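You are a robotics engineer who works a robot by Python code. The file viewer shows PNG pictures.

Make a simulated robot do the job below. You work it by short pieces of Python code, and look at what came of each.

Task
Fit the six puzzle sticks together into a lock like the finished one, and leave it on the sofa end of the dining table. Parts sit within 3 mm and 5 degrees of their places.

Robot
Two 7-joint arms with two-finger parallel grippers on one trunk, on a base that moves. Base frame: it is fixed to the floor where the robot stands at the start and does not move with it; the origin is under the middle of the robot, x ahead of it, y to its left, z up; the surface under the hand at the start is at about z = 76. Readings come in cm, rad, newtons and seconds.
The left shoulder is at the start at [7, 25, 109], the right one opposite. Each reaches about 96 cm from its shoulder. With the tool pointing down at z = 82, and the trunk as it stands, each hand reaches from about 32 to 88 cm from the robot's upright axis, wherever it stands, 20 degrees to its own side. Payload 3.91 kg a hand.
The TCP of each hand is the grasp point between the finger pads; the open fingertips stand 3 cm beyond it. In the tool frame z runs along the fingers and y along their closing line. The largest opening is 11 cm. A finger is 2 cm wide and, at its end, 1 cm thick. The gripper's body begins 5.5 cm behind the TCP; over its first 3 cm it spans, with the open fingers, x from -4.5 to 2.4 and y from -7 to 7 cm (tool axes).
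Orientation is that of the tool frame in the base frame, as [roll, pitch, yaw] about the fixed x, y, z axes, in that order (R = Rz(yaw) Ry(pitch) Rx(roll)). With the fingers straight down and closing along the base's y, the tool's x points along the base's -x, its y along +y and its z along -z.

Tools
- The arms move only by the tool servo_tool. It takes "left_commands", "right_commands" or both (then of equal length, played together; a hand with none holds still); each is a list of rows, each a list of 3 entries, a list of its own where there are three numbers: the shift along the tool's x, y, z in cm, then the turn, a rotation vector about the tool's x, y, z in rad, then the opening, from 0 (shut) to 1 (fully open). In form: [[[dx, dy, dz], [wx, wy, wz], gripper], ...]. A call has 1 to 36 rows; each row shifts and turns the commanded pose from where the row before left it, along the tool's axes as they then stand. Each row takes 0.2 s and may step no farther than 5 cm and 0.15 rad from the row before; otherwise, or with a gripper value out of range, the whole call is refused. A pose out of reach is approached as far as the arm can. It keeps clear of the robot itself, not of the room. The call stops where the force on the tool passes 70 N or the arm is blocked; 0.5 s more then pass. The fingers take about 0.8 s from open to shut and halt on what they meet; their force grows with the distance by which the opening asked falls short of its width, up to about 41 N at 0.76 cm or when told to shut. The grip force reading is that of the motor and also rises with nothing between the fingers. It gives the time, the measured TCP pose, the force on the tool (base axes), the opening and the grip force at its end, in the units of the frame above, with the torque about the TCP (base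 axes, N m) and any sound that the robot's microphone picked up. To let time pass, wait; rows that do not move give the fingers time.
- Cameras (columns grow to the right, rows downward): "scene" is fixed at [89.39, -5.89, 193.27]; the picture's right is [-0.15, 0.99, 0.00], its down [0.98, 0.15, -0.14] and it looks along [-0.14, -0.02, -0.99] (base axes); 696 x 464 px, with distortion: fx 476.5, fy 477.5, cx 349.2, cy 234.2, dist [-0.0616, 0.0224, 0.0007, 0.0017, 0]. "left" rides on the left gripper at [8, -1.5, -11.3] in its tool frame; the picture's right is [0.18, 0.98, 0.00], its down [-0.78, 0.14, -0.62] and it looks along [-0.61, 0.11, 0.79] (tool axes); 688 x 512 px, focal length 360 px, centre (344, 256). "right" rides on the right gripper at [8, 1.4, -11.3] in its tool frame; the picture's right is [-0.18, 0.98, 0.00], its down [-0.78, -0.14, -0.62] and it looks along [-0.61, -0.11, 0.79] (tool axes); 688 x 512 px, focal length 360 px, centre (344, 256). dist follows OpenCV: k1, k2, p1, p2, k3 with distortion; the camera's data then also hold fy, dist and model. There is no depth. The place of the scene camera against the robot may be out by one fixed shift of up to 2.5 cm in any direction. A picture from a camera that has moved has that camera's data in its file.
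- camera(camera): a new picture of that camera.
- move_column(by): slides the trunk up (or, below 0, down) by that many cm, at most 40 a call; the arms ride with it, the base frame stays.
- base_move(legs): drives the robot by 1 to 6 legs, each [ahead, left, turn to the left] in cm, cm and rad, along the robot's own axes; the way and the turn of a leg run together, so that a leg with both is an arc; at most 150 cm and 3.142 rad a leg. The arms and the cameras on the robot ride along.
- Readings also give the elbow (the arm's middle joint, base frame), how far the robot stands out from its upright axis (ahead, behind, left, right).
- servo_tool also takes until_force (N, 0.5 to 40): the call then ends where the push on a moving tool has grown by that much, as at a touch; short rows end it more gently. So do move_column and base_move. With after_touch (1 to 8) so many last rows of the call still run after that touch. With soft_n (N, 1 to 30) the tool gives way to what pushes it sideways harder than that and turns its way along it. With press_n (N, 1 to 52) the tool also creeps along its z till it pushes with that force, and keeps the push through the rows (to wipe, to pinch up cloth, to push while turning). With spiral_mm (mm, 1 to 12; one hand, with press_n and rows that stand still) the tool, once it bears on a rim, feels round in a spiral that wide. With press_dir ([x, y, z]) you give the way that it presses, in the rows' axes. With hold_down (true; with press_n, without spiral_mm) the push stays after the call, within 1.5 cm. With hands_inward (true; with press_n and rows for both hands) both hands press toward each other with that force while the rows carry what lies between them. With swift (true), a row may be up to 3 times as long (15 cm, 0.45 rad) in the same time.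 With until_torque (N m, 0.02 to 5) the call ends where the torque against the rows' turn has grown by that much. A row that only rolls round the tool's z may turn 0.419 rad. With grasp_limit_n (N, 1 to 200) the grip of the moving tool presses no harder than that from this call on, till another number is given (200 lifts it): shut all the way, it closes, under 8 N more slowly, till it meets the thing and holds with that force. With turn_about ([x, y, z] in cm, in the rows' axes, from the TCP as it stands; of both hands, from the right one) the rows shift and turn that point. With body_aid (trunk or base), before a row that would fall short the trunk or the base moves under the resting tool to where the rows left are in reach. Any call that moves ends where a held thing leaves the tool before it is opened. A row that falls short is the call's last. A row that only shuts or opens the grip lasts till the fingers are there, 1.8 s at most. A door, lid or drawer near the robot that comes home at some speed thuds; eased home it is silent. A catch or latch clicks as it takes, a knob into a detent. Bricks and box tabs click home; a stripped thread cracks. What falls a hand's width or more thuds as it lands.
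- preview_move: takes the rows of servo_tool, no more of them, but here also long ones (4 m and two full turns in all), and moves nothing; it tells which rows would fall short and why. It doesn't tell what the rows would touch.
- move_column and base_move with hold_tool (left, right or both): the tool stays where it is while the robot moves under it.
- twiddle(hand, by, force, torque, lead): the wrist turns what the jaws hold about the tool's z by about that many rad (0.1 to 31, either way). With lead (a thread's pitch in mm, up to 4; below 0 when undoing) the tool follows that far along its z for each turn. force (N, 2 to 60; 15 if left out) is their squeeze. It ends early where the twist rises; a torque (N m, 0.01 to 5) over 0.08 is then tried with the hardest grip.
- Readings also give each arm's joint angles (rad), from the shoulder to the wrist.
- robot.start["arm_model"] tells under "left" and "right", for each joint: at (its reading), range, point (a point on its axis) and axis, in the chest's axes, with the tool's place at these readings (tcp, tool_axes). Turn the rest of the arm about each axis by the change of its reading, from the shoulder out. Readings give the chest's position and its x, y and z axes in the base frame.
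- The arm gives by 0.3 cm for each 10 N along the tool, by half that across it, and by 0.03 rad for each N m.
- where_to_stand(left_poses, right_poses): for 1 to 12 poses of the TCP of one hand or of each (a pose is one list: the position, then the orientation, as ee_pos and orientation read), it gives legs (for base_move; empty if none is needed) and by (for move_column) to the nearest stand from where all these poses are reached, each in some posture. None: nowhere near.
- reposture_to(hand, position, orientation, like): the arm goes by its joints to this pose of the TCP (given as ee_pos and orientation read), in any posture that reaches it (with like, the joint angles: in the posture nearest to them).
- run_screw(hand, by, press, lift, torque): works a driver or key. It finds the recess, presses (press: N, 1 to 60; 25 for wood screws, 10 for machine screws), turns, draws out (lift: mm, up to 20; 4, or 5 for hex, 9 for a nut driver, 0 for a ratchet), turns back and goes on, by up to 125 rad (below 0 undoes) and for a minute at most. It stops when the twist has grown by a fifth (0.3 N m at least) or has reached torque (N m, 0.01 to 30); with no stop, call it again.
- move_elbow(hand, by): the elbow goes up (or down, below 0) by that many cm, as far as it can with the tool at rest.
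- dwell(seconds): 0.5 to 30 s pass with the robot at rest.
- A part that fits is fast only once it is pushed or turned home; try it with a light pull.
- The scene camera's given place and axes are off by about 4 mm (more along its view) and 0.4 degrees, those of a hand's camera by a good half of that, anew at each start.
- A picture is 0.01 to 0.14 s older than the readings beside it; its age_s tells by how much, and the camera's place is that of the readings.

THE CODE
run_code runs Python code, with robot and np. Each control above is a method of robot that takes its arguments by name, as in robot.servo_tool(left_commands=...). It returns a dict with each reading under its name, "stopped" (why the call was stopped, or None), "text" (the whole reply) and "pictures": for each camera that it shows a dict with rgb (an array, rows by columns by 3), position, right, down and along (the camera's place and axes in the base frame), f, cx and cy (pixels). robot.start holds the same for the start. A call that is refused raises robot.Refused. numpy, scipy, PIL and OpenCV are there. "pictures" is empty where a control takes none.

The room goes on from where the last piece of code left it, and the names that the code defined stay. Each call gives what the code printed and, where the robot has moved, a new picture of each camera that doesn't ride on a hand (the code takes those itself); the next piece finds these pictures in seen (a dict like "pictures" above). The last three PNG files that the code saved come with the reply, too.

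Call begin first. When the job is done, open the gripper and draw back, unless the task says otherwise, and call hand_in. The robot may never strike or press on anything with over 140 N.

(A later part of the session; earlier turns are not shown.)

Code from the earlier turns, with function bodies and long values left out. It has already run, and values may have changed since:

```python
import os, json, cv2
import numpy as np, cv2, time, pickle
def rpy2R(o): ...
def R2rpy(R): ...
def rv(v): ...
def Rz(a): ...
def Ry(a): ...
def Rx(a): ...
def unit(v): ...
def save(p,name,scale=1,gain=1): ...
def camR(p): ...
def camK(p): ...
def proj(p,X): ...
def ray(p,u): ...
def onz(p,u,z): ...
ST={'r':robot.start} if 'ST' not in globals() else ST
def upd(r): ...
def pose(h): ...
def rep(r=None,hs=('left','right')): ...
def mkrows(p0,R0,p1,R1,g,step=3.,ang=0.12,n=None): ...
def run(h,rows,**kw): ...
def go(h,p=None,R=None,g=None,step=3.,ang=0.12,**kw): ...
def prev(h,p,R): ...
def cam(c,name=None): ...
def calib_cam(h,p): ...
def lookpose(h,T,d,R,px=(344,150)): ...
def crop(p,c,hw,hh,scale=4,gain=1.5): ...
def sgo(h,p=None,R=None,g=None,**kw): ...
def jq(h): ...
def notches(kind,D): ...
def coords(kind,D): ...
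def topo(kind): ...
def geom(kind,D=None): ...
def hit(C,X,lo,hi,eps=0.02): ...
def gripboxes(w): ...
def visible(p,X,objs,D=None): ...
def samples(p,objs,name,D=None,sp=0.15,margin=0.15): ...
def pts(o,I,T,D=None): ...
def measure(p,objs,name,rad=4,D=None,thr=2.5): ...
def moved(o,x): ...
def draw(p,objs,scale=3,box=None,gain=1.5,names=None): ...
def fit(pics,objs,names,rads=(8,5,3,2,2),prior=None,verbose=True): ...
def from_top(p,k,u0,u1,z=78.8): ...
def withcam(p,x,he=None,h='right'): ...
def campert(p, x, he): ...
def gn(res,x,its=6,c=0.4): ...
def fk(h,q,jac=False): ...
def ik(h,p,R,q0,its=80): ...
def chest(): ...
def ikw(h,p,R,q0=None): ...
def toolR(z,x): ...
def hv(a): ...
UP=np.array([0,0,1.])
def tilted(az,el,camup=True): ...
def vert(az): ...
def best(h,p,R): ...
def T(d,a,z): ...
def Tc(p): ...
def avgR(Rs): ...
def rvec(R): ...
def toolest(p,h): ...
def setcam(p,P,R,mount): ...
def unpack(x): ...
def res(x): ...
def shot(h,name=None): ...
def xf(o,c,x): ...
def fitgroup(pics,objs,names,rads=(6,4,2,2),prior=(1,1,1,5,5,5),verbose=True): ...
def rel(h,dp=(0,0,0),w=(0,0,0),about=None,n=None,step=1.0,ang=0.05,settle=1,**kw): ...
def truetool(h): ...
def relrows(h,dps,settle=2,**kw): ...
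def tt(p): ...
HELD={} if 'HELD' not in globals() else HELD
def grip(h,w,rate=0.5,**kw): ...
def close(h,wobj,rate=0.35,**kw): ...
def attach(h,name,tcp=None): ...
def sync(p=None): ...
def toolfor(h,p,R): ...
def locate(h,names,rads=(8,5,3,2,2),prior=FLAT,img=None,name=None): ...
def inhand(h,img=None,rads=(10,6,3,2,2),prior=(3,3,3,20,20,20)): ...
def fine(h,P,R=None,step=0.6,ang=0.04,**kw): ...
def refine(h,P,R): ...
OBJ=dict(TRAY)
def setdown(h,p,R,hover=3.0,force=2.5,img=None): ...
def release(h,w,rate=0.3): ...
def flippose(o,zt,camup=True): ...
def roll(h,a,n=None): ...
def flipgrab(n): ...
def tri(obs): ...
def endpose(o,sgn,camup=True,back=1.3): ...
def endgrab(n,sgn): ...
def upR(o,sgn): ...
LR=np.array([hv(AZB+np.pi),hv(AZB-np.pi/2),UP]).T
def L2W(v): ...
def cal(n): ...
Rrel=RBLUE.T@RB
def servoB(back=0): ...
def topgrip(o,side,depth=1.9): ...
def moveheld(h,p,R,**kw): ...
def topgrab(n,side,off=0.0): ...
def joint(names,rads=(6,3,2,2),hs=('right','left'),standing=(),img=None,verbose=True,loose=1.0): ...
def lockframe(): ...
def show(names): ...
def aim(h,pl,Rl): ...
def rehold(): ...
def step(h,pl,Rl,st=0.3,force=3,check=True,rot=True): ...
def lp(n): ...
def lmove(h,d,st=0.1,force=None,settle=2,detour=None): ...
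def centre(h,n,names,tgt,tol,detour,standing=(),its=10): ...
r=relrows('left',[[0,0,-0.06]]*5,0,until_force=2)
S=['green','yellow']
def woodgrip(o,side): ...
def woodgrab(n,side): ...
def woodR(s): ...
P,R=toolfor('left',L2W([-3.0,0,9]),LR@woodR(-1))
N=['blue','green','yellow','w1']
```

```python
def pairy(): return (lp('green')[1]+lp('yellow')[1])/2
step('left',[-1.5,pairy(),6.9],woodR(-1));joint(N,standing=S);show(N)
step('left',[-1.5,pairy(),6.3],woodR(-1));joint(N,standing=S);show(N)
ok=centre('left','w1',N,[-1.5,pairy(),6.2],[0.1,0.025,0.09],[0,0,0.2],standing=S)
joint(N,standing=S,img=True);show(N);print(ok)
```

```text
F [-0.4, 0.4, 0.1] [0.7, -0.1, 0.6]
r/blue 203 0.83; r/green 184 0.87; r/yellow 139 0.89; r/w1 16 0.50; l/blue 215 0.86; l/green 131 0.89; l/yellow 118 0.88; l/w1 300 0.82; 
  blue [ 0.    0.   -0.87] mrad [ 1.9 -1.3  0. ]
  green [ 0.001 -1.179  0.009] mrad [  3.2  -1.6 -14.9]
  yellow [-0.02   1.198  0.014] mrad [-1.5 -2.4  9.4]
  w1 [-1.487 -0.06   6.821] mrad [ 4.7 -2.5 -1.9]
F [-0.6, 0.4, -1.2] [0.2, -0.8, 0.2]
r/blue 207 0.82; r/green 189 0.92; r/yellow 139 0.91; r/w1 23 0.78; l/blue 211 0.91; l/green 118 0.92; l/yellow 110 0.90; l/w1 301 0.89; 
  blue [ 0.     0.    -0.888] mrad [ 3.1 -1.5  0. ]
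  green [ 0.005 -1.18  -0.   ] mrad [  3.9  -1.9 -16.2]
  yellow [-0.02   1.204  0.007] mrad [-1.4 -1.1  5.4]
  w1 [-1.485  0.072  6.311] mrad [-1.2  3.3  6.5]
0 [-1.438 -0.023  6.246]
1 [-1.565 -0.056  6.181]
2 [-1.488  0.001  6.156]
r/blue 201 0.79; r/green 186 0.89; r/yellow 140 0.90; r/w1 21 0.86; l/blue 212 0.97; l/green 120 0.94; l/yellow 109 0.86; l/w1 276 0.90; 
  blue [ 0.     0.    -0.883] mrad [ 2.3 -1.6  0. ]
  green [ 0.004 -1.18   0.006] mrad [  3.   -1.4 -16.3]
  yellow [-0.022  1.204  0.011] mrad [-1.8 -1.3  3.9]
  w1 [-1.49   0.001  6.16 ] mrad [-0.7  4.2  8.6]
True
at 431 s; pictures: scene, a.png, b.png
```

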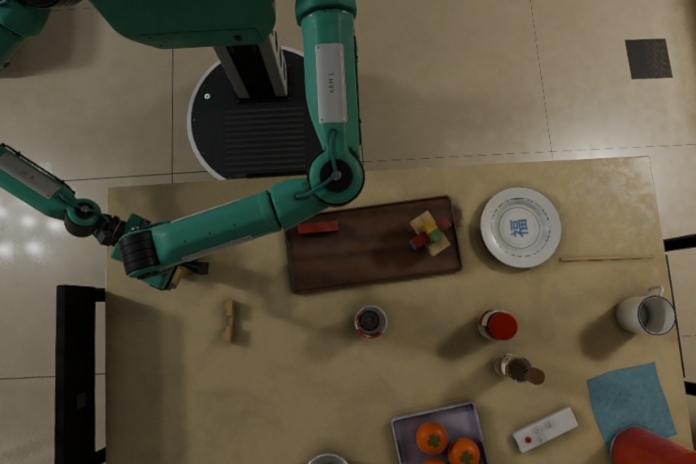

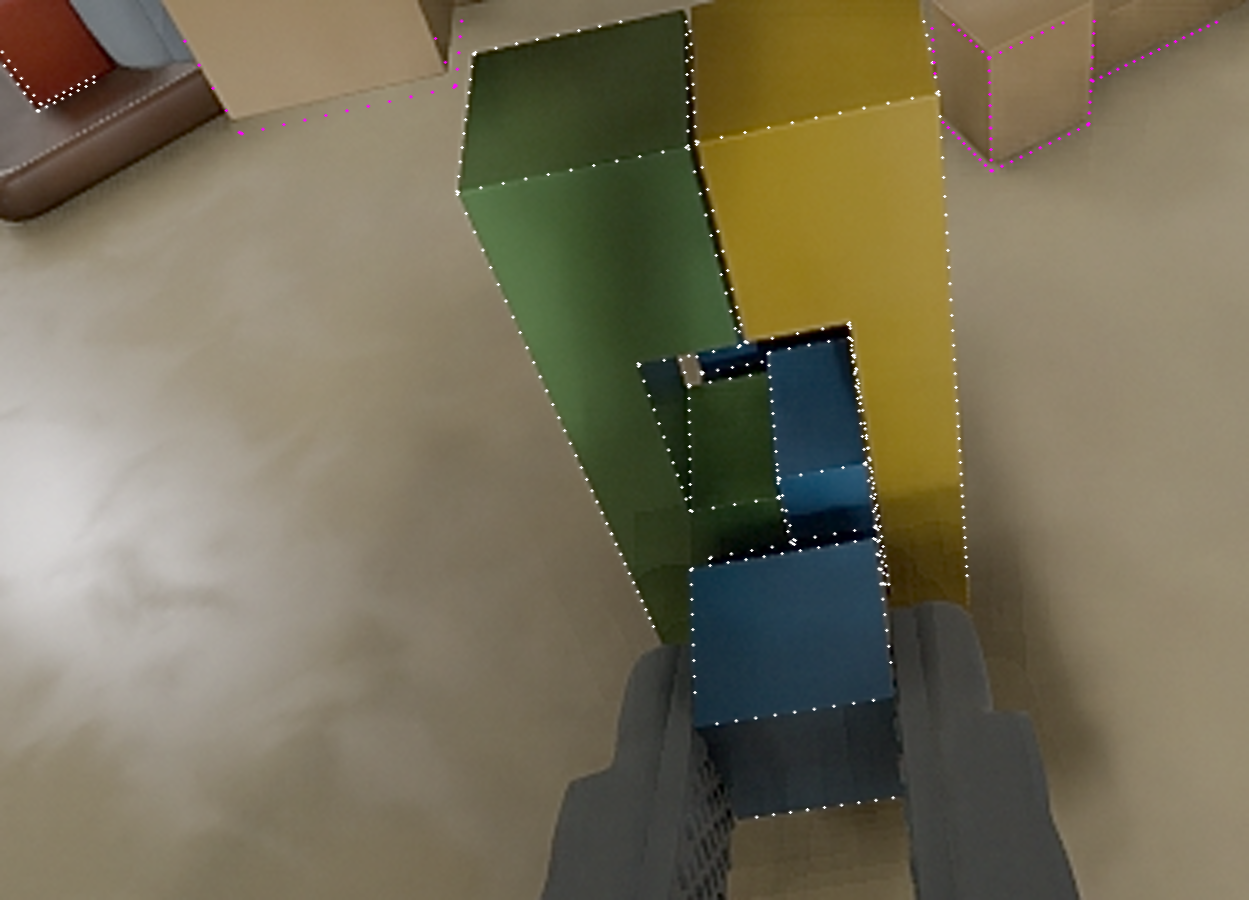

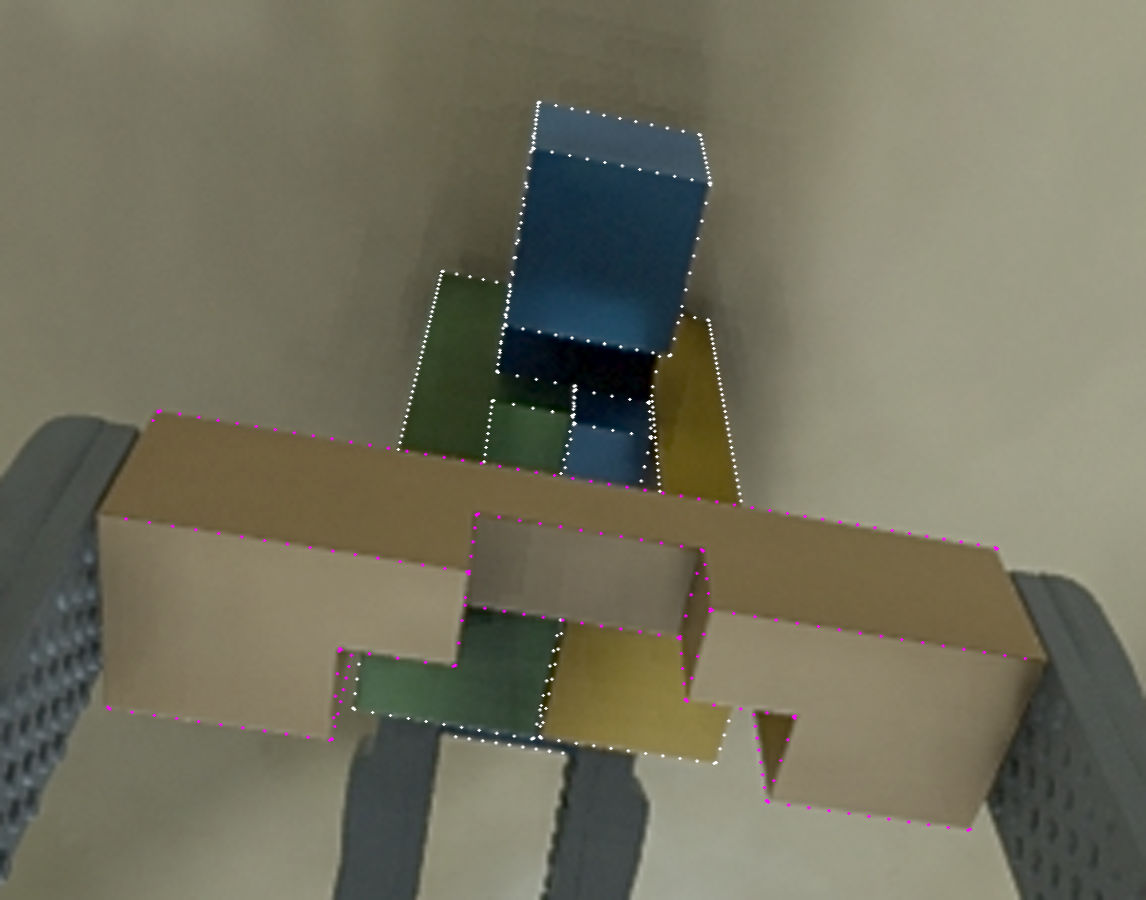

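```python
n,a,b=HELD['left'];HELD['left']=(n,np.array([-0.19,0.01,2.22]),np.round(b))
joint(N,rads=(7,5,3,2,2),standing=S,img=True,loose=2);show(N)
q=ST['q']['left'];P,R=q['tcp'];print(R.T@(OBJ['w1']['p']-P),rvec(R.T@OBJ['w1']['R']@np.round(b).T))
```

```text
r/blue 201 0.81; r/green 185 0.89; r/yellow 140 0.91; r/w1 31 0.94; l/blue 212 0.97; l/green 118 0.90; l/yellow 108 0.91; l/w1 275 0.88; 
  blue [ 0.     0.    -0.891] mrad [ 6.5 -1.4  0. ]
  green [ 0.007 -1.182  0.004] mrad [  2.2  -1.2 -15.1]
  yellow [-0.017  1.206  0.009] mrad [-1.6 -1.1  3.7]
  w1 [-1.545 -0.024  6.263] mrad [-5.8 -3.   4.3]
[-0.202  0.005  2.229] [ 0.002  0.006 -0.001]
at 431 s; pictures: a.png, b.png
```

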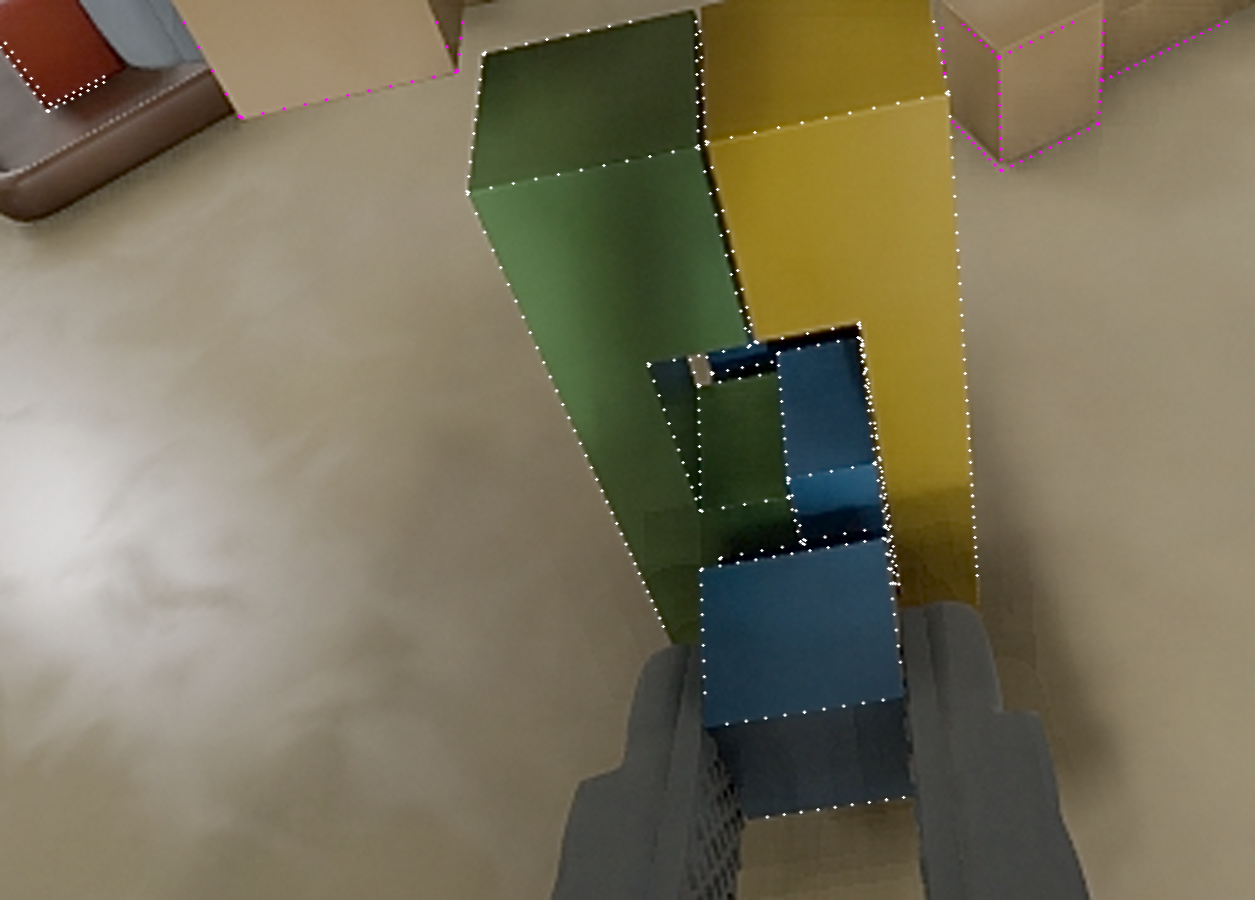

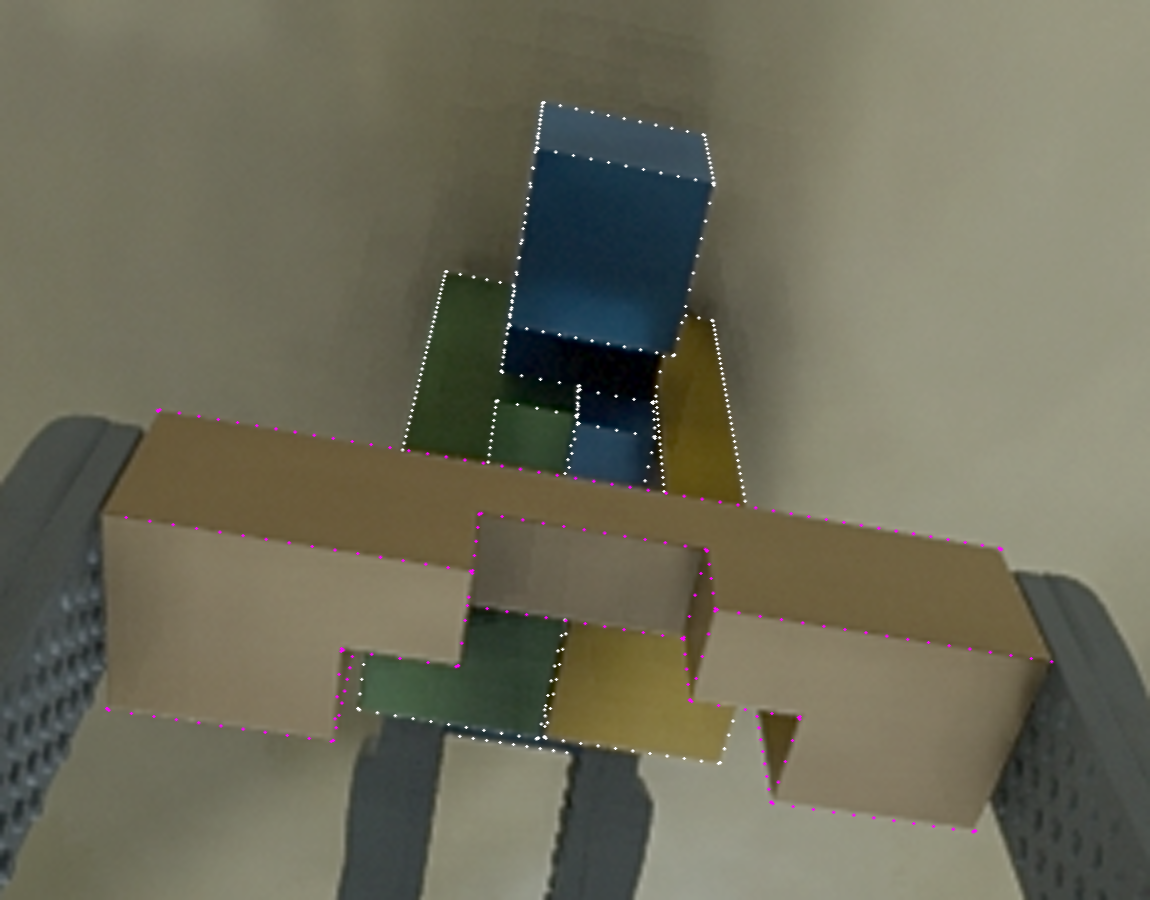

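```python
rehold()
r=lmove('left',[0.02,0.03,-0.13],0.2);joint(N,standing=S);show(N)
ok=centre('left','w1',N,[-1.5,pairy(),6.15],[0.1,0.03,0.09],[0,0,0.2],standing=S,its=5)
r=lmove('left',[0,0,-0.6],0.1,force=2.5);print(r['left_ft_force']);joint(N,standing=S,img=True);show(N)
```

```text
r/blue 193 0.82; r/green 184 0.79; r/yellow 140 0.89; r/w1 34 0.91; l/blue 210 0.97; l/green 117 0.85; l/yellow 106 0.92; l/w1 274 0.89; 
  blue [ 0.     0.    -0.887] mrad [ 8.4 -2.   0. ]
  green [ 0.01  -1.184  0.008] mrad [  1.4  -1.  -10.9]
  yellow [-0.017  1.196  0.013] mrad [-1.6 -0.7  7.2]
  w1 [-1.553 -0.032  6.155] mrad [-4.3 -2.2  4.1]
0 [-1.502  0.065  6.203]
1 [-1.41   0.011  6.158]
[0.2, 0.9, -0.1]
r/blue 202 0.81; r/green 183 0.76; r/yellow 139 0.94; r/w1 50 0.96; l/blue 202 0.95; l/green 114 0.81; l/yellow 105 0.93; l/w1 273 0.88; 
  blue [ 0.     0.    -0.885] mrad [ 7.2 -1.7  0. ]
  green [ 0.011 -1.181  0.014] mrad [-0.7  0.1 -8.4]
  yellow [-0.017  1.208  0.007] mrad [-2.1 -1.8 -0.3]
  w1 [-1.478  0.032  5.519] mrad [-1.1 -1.7  5.6]
at 436 s; pictures: scene, a.png, b.png
```

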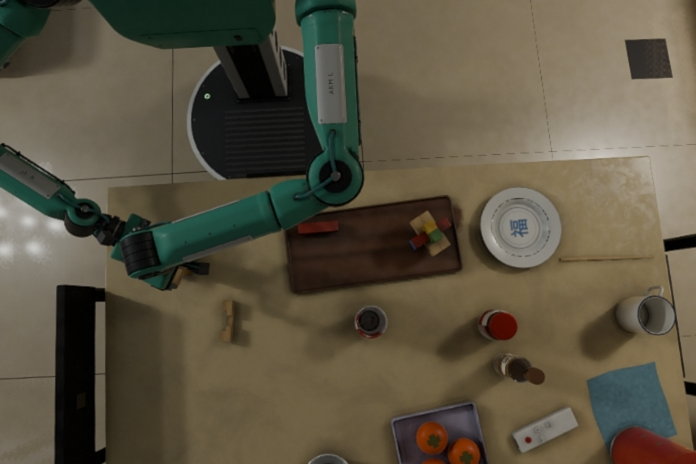

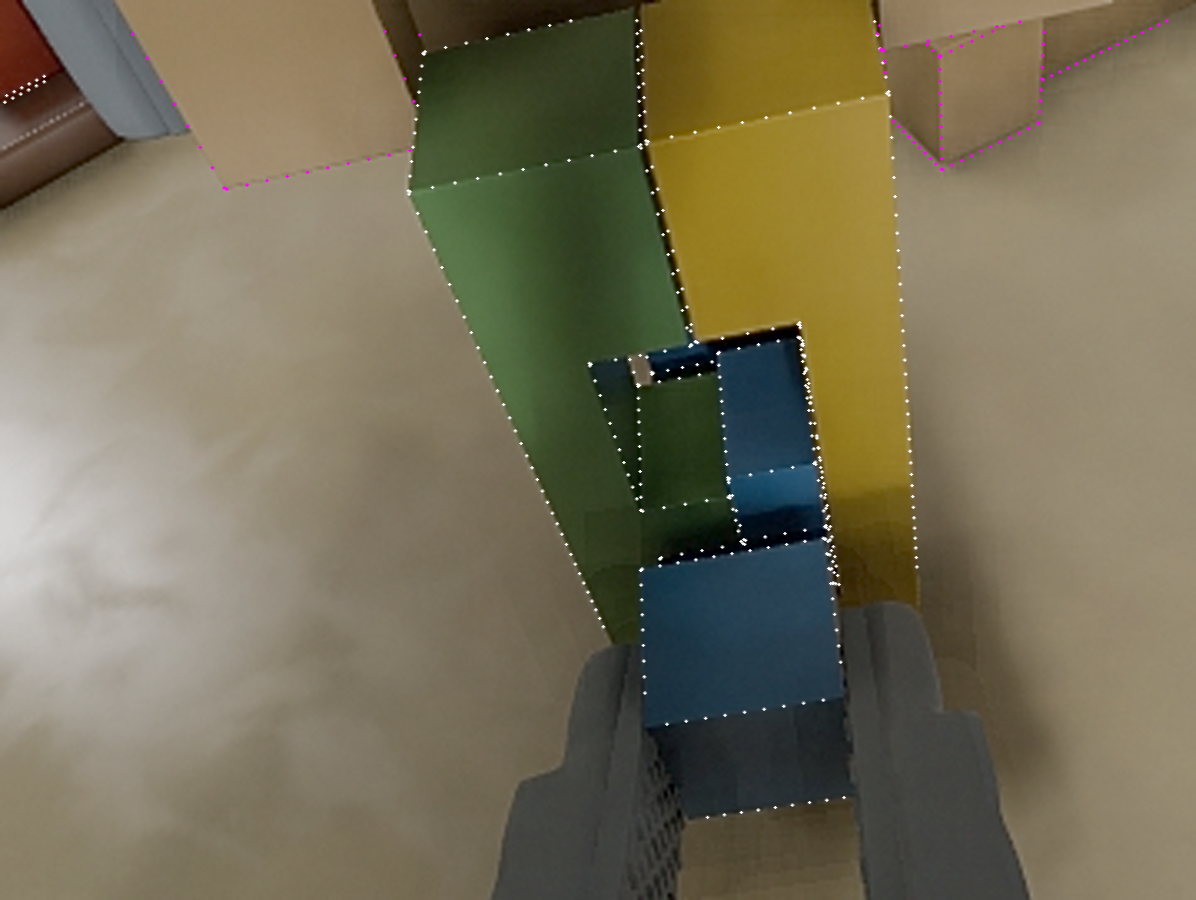

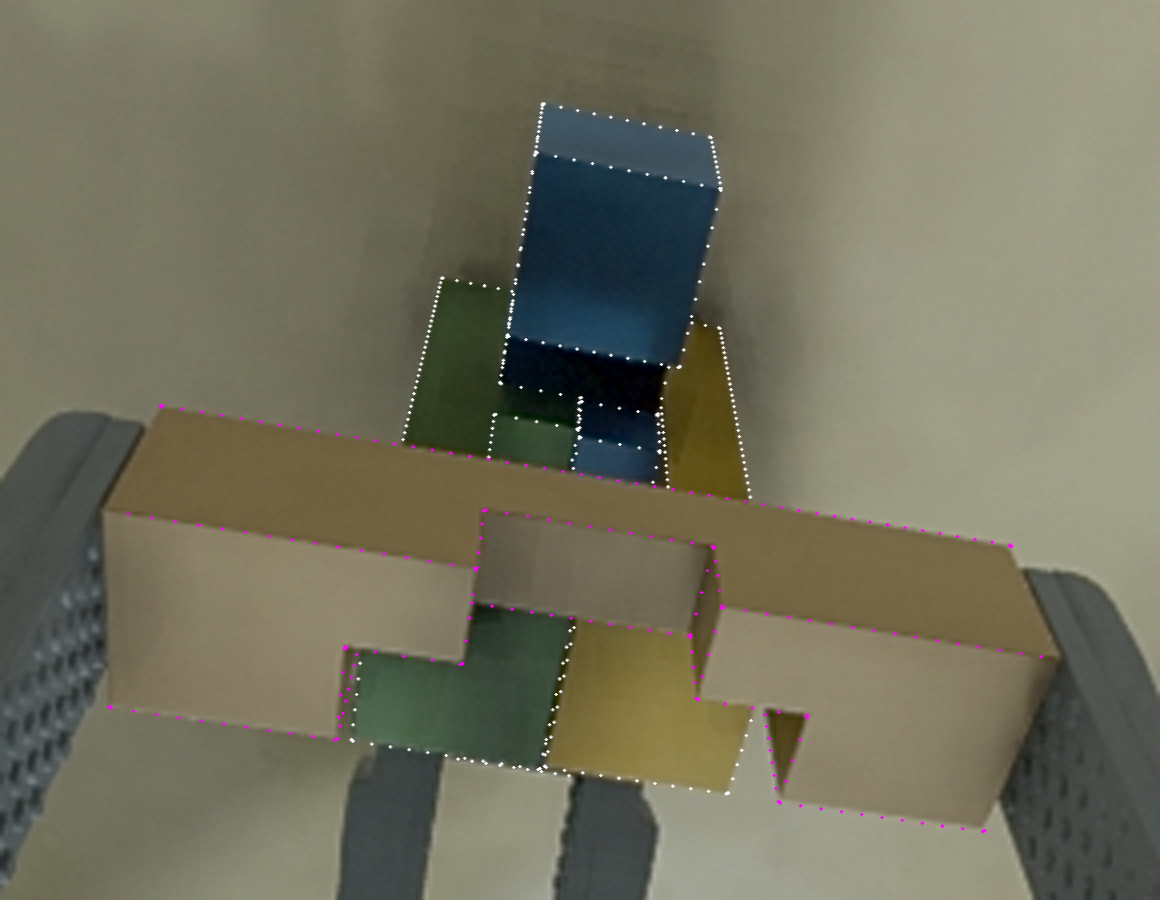

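```python
def descend(n,xs,zs,y0):
    for xt,zt in zip(xs,zs):
        e=np.array([xt,y0,zt])-lp(n);e[:2]*=np.where(np.abs(e[:2])>0.1,0.8,0.5)
        r=lmove('left',e,0.2,force=2.5);joint(N,rads=(4,2,2),standing=S,verbose=False)
        print(lp(n),lp('green'),lp('yellow'),r['left_ft_force'])
        if r['stopped'] or abs(lp(n)[2]-zt)>0.25: raise RuntimeError('stopped')
descend('w1',[-1.45,-1.45,-1.4,-1.3],[4.5,3.5,2.5,1.8],0.012)
joint(N,standing=S,img=True);show(N)
```

```text
[-1.472  0.083  4.456] [ 0.009 -1.16   0.001] [-0.02   1.2    0.001] [-0.2, -0.2, 0.2]
[-1.452  0.044  3.468] [ 0.009 -1.182 -0.005] [-0.016  1.203  0.   ] [-0.2, 0.1, 0.0]
[-1.414 -0.011  2.627] [ 0.02  -1.205  0.   ] [-0.01   1.201  0.01 ] [0.7, -0.7, 0.1]
[-1.335 -0.039  1.806] [ 0.024 -1.197  0.008] [-0.01   1.185  0.013] [-0.3, 0.5, 0.6]
r/blue 194 0.80; r/green 193 0.77; r/yellow 140 0.94; r/w1 126 0.98; l/blue 148 0.97; l/green 107 0.80; l/yellow 94 0.94; l/w1 270 0.91; 
  blue [ 0.     0.    -0.911] mrad [10.1 -2.4  0. ]
  green [ 0.024 -1.198  0.008] mrad [-1.5  0.9 -9.4]
  yellow [-0.009  1.185  0.013] mrad [-0.7 -0.  10.2]
  w1 [-1.334 -0.039  1.806] mrad [-4.  -7.4  5.2]
at 443 s; pictures: scene, a.png, b.png
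```

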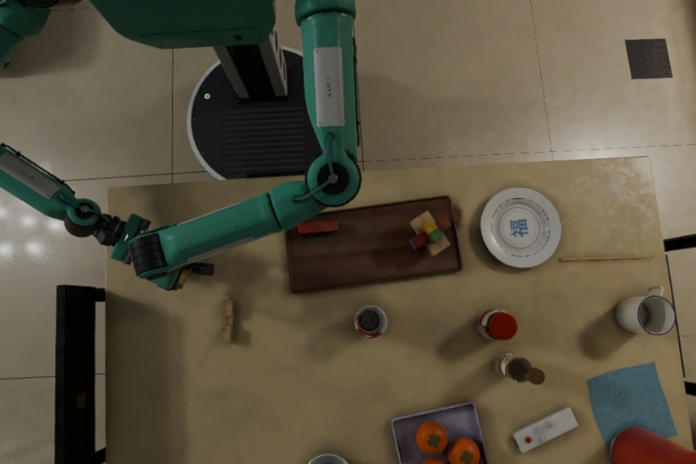

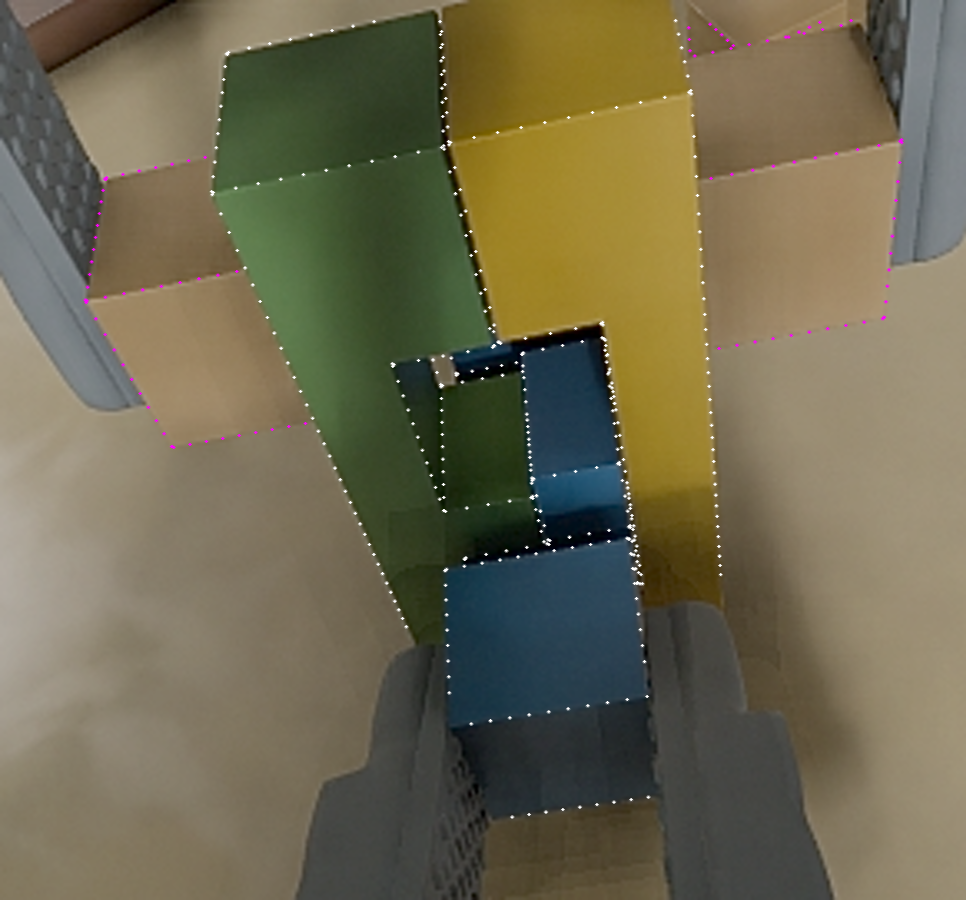

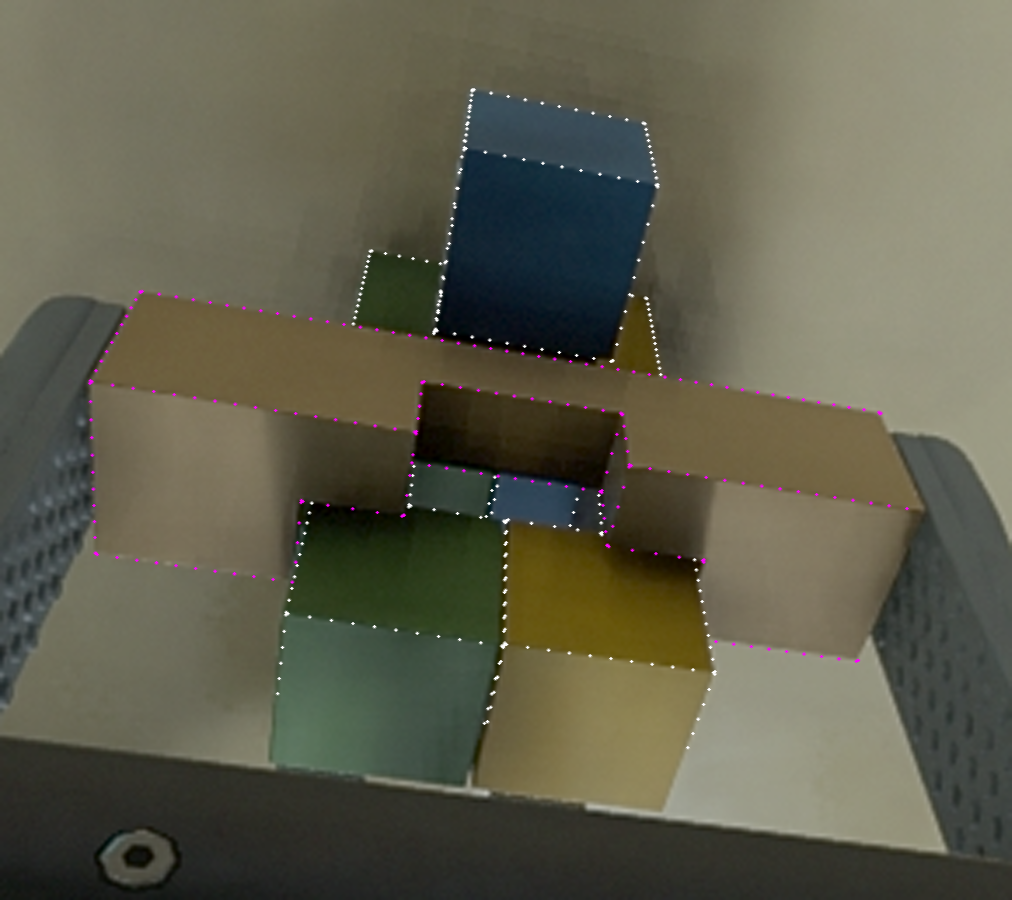

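```python
print(HELD['right'][1],rvec(HELD['right'][2]@Rrel))
q=ST['q']['right'];P,R=q['tcp'];print(R.T@(OBJ['blue']['p']-P),rvec(R.T@OBJ['blue']['R']@Rrel))
src=open('h11.py').read().replace("/(0.05*loose),rvec(R.T@ob[n]['R']@b.T)/(0.006*loose)","/(0.05*loose*TIGHT.get(n,1)),rvec(R.T@ob[n]['R']@b.T)/(0.006*loose*TIGHT.get(n,1))")
TIGHT={'blue':0.15};exec(src);open('h11.py','w').write(src)
fs=sorted(os.listdir('pics'));print(len(fs),fs[-4:]);print(open('pics/'+[f for f in fs if f.endswith('right.json')][-1]).read())
```

```text
[2.005 0.002 5.562] [-0.003  0.002 -0.001]
[1.994 0.003 5.575] [-0.004  0.001 -0.004]
536 ['619_left.json', '619_left.png', '620_scene.json', '620_scene.png']
{"position": [84.54, -57.16, 92.52], "right": [0.933, -0.3248, -0.1547], "down": [-0.3594, -0.8227, -0.4403], "along": [0.0158, 0.4665, -0.8844], "f": 359.6, "cx": 344.0, "cy": 256.0, "age_s": 0.046}
at 443 s; pictures: none, as the robot has not moved
```

```python
HELD['right']=('blue',np.array([2.012,-0.004,5.535]),rv([-0.002,0.001,0.008])@Rrel.T)
joint(N,standing=S);show(N)
d,w,c=aim('left',[-1.25,0,1.75],woodR(-1));print(LR.T@w*1000)
r=rel('left',d*0.8,w,about=c,step=0.2,settle=2);joint(N,standing=S);show(N)
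zb=lp('blue')[2]
ok=centre('left','w1',N,[-1.2,0.0,zb+2.35+0.17],[0.025,0.05,0.08],[0,0,0.2],standing=S,its=8)
print(ok)
if ok:
    r=lmove('left',[0,0,-0.5],0.1,force=2.5);print(r['left_ft_force'],r['right_ft_force']);joint(N,standing=S,img=True);show(N)
```

```text
r/blue 199 0.83; r/green 190 0.72; r/yellow 140 0.91; r/w1 125 0.98; l/blue 153 0.80; l/green 107 0.80; l/yellow 93 0.95; l/w1 271 0.90; 
  blue [ 0.     0.    -0.894] mrad [-1.1 -2.5 -0. ]
  green [ 0.026 -1.183  0.011] mrad [-1.9  1.  -4.4]
  yellow [-0.015  1.194  0.016] mrad [-0.7  0.4 10.3]
  w1 [-1.335 -0.03   1.809] mrad [-3.6 -7.6  7.3]
[ 3.601  7.608 -7.267]
r/blue 202 0.82; r/green 183 0.74; r/yellow 138 0.89; r/w1 124 0.95; l/blue 149 0.91; l/green 100 0.66; l/yellow 98 0.92; l/w1 263 0.88; 
  blue [ 0.     0.    -0.886] mrad [-0.2 -2.1 -0. ]
  green [ 0.029 -1.183  0.01 ] mrad [0.6 0.8 3.2]
  yellow [-0.015  1.2    0.019] mrad [-0.7  0.3  8.9]
  w1 [-1.252  0.008  1.754] mrad [ 2.6 -3.  -1.3]
0 [-1.201  0.045  1.641]
True
[-0.1, -0.6, 0.2] [0.1, 0.2, -1.0]
r/blue 177 0.84; r/green 196 0.75; r/yellow 138 0.89; r/w1 129 0.91; l/blue 154 0.89; l/green 99 0.76; l/yellow 93 0.89; l/w1 221 0.88; 
  blue [ 0.     0.    -0.898] mrad [-0.3 -3.  -0. ]
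  green [ 0.034 -1.193  0.006] mrad [0.6 1.6 5.4]
  yellow [-0.005  1.198  0.011] mrad [0.2 0.2 3.1]
  w1 [-1.242 -0.004  1.072] mrad [ 1.3 -2.  -0.8]
at 446 s; pictures: scene, a.png, b.png
```

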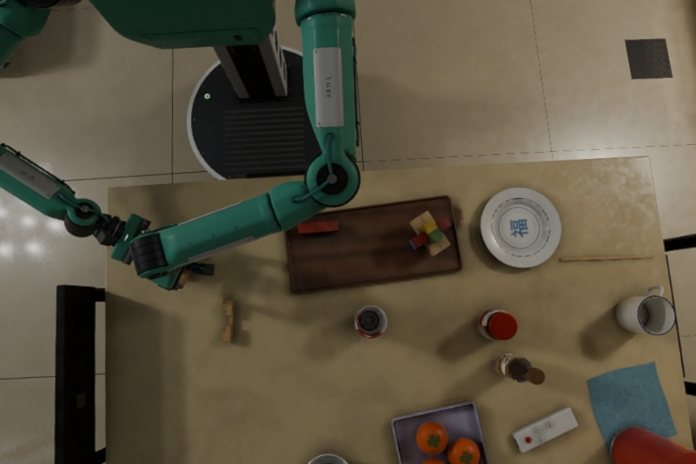

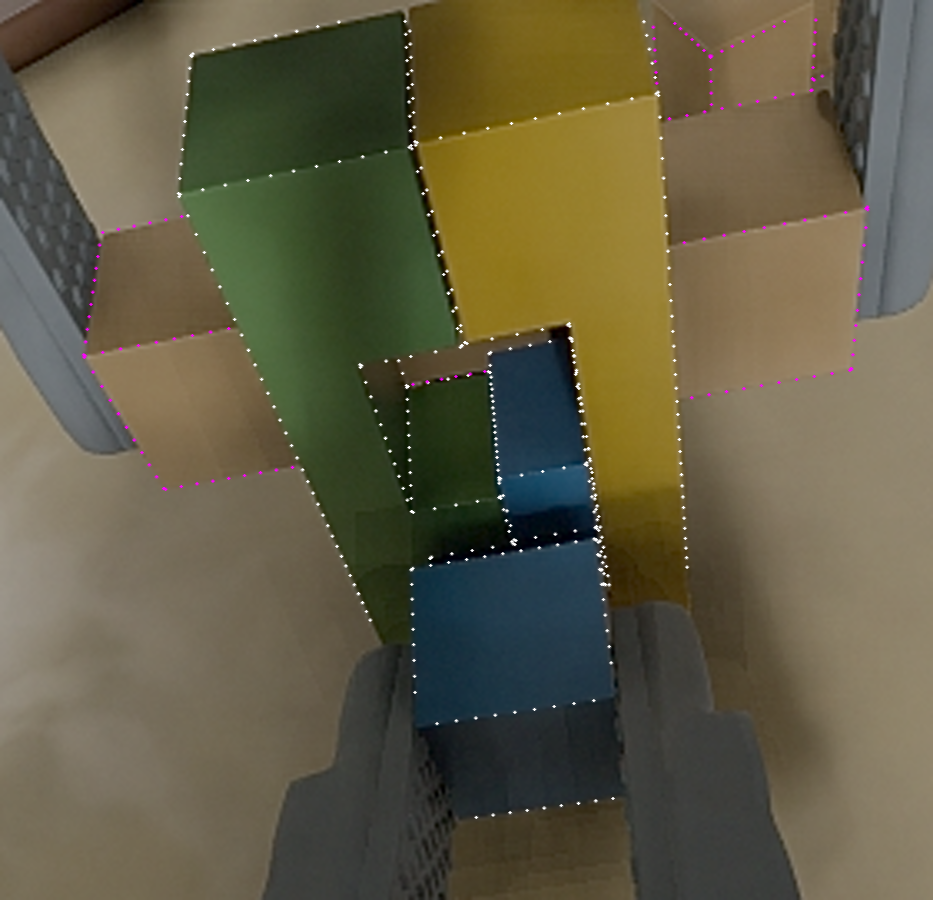

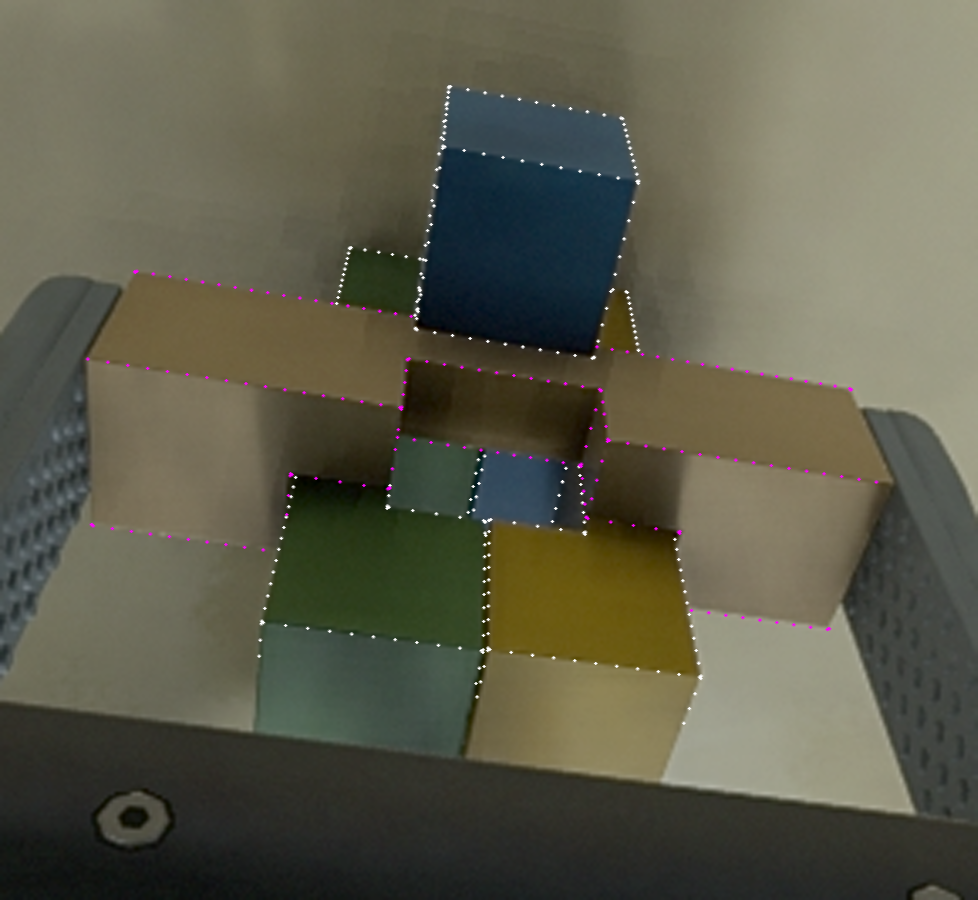

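```python
r=lmove('left',[0.025,0,-0.55],0.11,force=2.5);joint(N,standing=S,verbose=False);print(lp('w1'),lp('blue'),r['left_ft_force'],r['right_ft_force'])
e=lp('blue')[2]+1.15+0.04-lp('w1')[2];print(e)
r=lmove('left',[0,0,e],0.06,force=2.0);joint(N,standing=S);show(N);print(r['left_ft_force'],r['right_ft_force'])
assert lp('w1')[2]-lp('blue')[2]<1.3
release('left',11.0,0.25)
rel('left',[0,0,2.0],step=0.4)
joint(N,standing=S,img=True);show(N)
```

```text
[-1.242  0.005  0.547] [ 0.    0.   -0.91] [0.5, -0.6, -0.1] [1.4, 0.6, -0.2]
-0.26718542258629224
r/blue 186 0.83; r/green 191 0.75; r/yellow 138 0.91; r/w1 141 0.87; l/blue 162 0.86; l/green 81 0.80; l/yellow 74 0.92; l/w1 246 0.94; 
  blue [ 0.     0.    -0.914] mrad [-0.4 -3.3 -0. ]
  green [ 0.036 -1.183 -0.008] mrad [ 0.  -1.1  8.2]
  yellow [-0.012  1.217 -0.001] mrad [ 0.9  0.5 -6.9]
  w1 [-1.199  0.042  0.293] mrad [ 0.6 -1.4 -0.2]
[1.0, 0.2, -0.2] [0.1, -0.4, 0.2]
r/blue 186 0.81; r/green 191 0.76; r/yellow 139 0.93; r/w1 156 0.99; l/blue 159 0.92; l/green 117 0.83; l/yellow 109 0.93; l/w1 274 0.94; 
  blue [ 0.     0.    -0.903] mrad [-0.5 -2.9 -0. ]
  green [ 0.025 -1.184 -0.   ] mrad [ 1.5 -0.1  6.8]
  yellow [-0.025  1.215  0.01 ] mrad [ 0.3  1.1 -4.6]
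  w1 [-1.214  0.023  0.25 ] mrad [ 5.6 -3.1 -1. ]
at 453 s; pictures: scene, a.png, b.png
```

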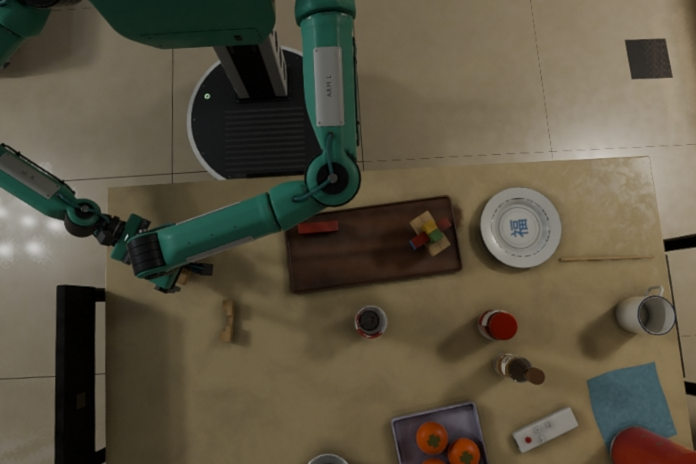

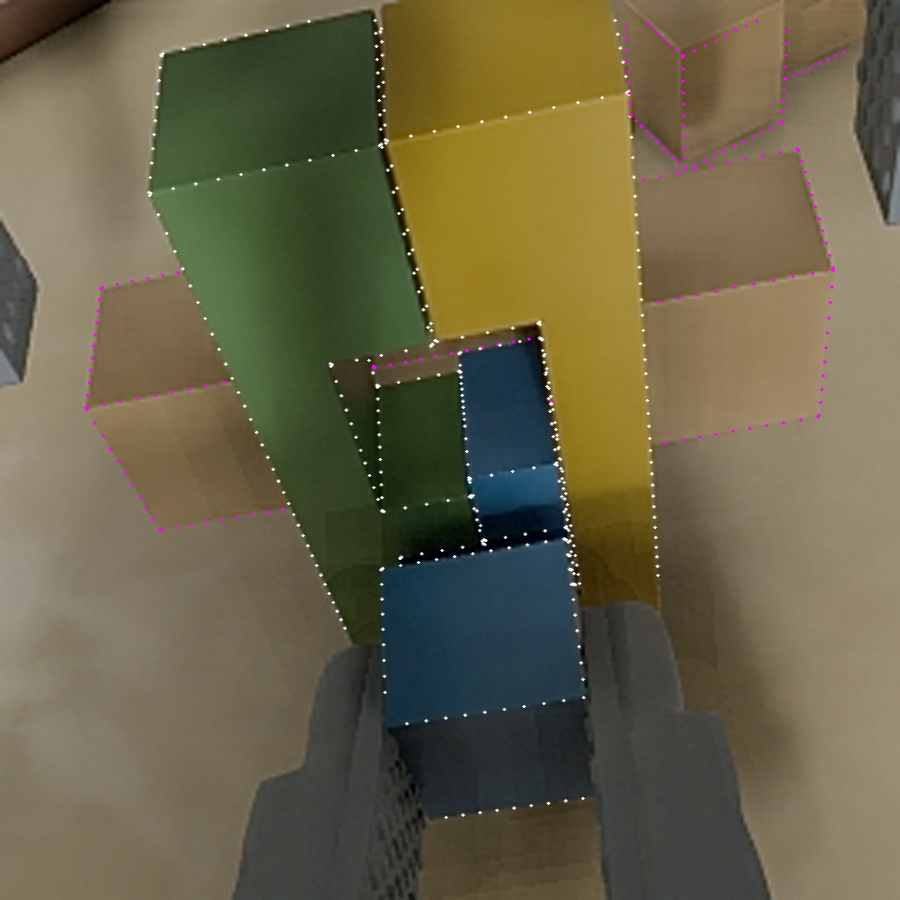

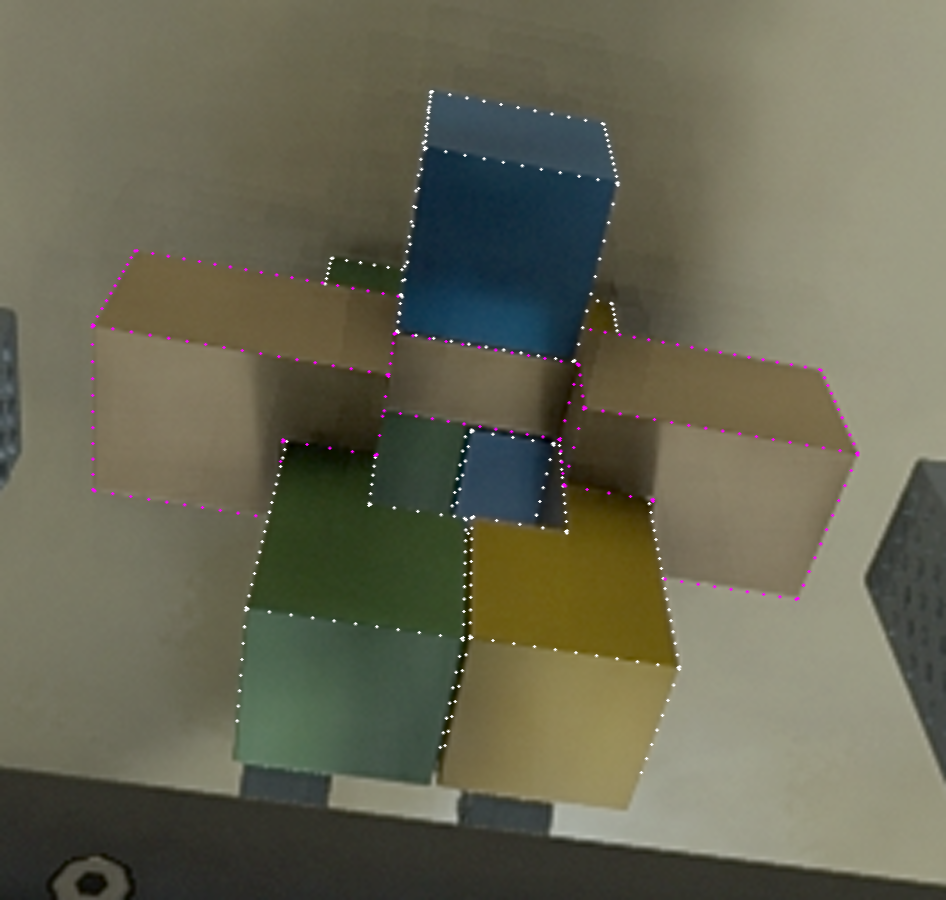

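```python
rel('left',[0,0,8],step=1.2)
sgo('left',T(33,33,96),vert(0.0))
P,R=woodgrip(OBJ['w2'],1)
sgo('left',P+[0,0,14],R);print(jq('left'))
sgo('left',P+[0,0,4],R,step=1.5)
locate('left',['w2'],prior=[1,1,1,1000,1000,3])
def woodgrab(n,side):
    o=OBJ[n];P,R=woodgrip(o,side);P=P-o['R'][:,2]*0.15
    refine('left',P+[0,0,2.8],R)
    r=rel('left',[0,0,-2.8],step=0.4,until_force=4)
    p=locate('left',[n],prior=[1,1,1,1000,1000,3]);print('offset in tool',p['tcp'][1].T@(OBJ[n]['p']-p['tcp'][0]))
    r=close('left',9.6,rate=0.25);rep(r,['left']);attach('left',n,p['tcp']);H0=HELD['left']
    rel('left',[0,0,1.5],step=0.4);inhand('left');HELD['left']=H0
    rel('left',[0,0,12],step=1.5);inhand('left','c.png');print(HELD['left'][1],rvec(HELD['left'][2]@np.round(HELD['left'][2]).T))
    return H0
H0=woodgrab('w2',1)
```

```text
[ 1.511  0.082 -1.539  0.995 -1.637  1.555 -0.738]
w2 n 376 med 0.20 inl 0.88 p [ 98.278 -32.778  77.052] rpy [1.574 0.    0.126] sd [0.006 0.011 0.023 0.001 0.001 0.002]
w2 n 380 med 0.25 inl 0.86 p [ 98.336 -32.799  77.234] rpy [1.574 0.    0.126] sd [0.005 0.009 0.014 0.001 0.001 0.002]
offset in tool [0.173 0.033 2.358]
left p [98.34, -32.54, 79.61] o [-3.138, 0.005, -1.439] F [-0.7, 0.1, -0.7] M [-0.02, 0.01, 0.02] w 9.52 gf 40.4
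w2 n 349 med 0.21 inl 0.88 p [ 98.251 -32.581  78.561] rpy [1.564 0.006 0.13 ] sd [0.005 0.01  0.019 0.004 0.005 0.003]
 inhand shift [-0.063 -0.021 -0.033] rot mrad [-8.708 14.489 -4.179]
w2 n 354 med 0.22 inl 0.92 p [ 98.353 -32.614  90.691] rpy [1.569 0.005 0.129] sd [0.005 0.011 0.019 0.004 0.005 0.003]
 inhand shift [-0.07  -0.021 -0.032] rot mrad [-7.936 11.745 -3.739]
[0.104 0.012 2.326] [-0.009  0.008  0.003]
at 470 s; pictures: scene, c.png
```

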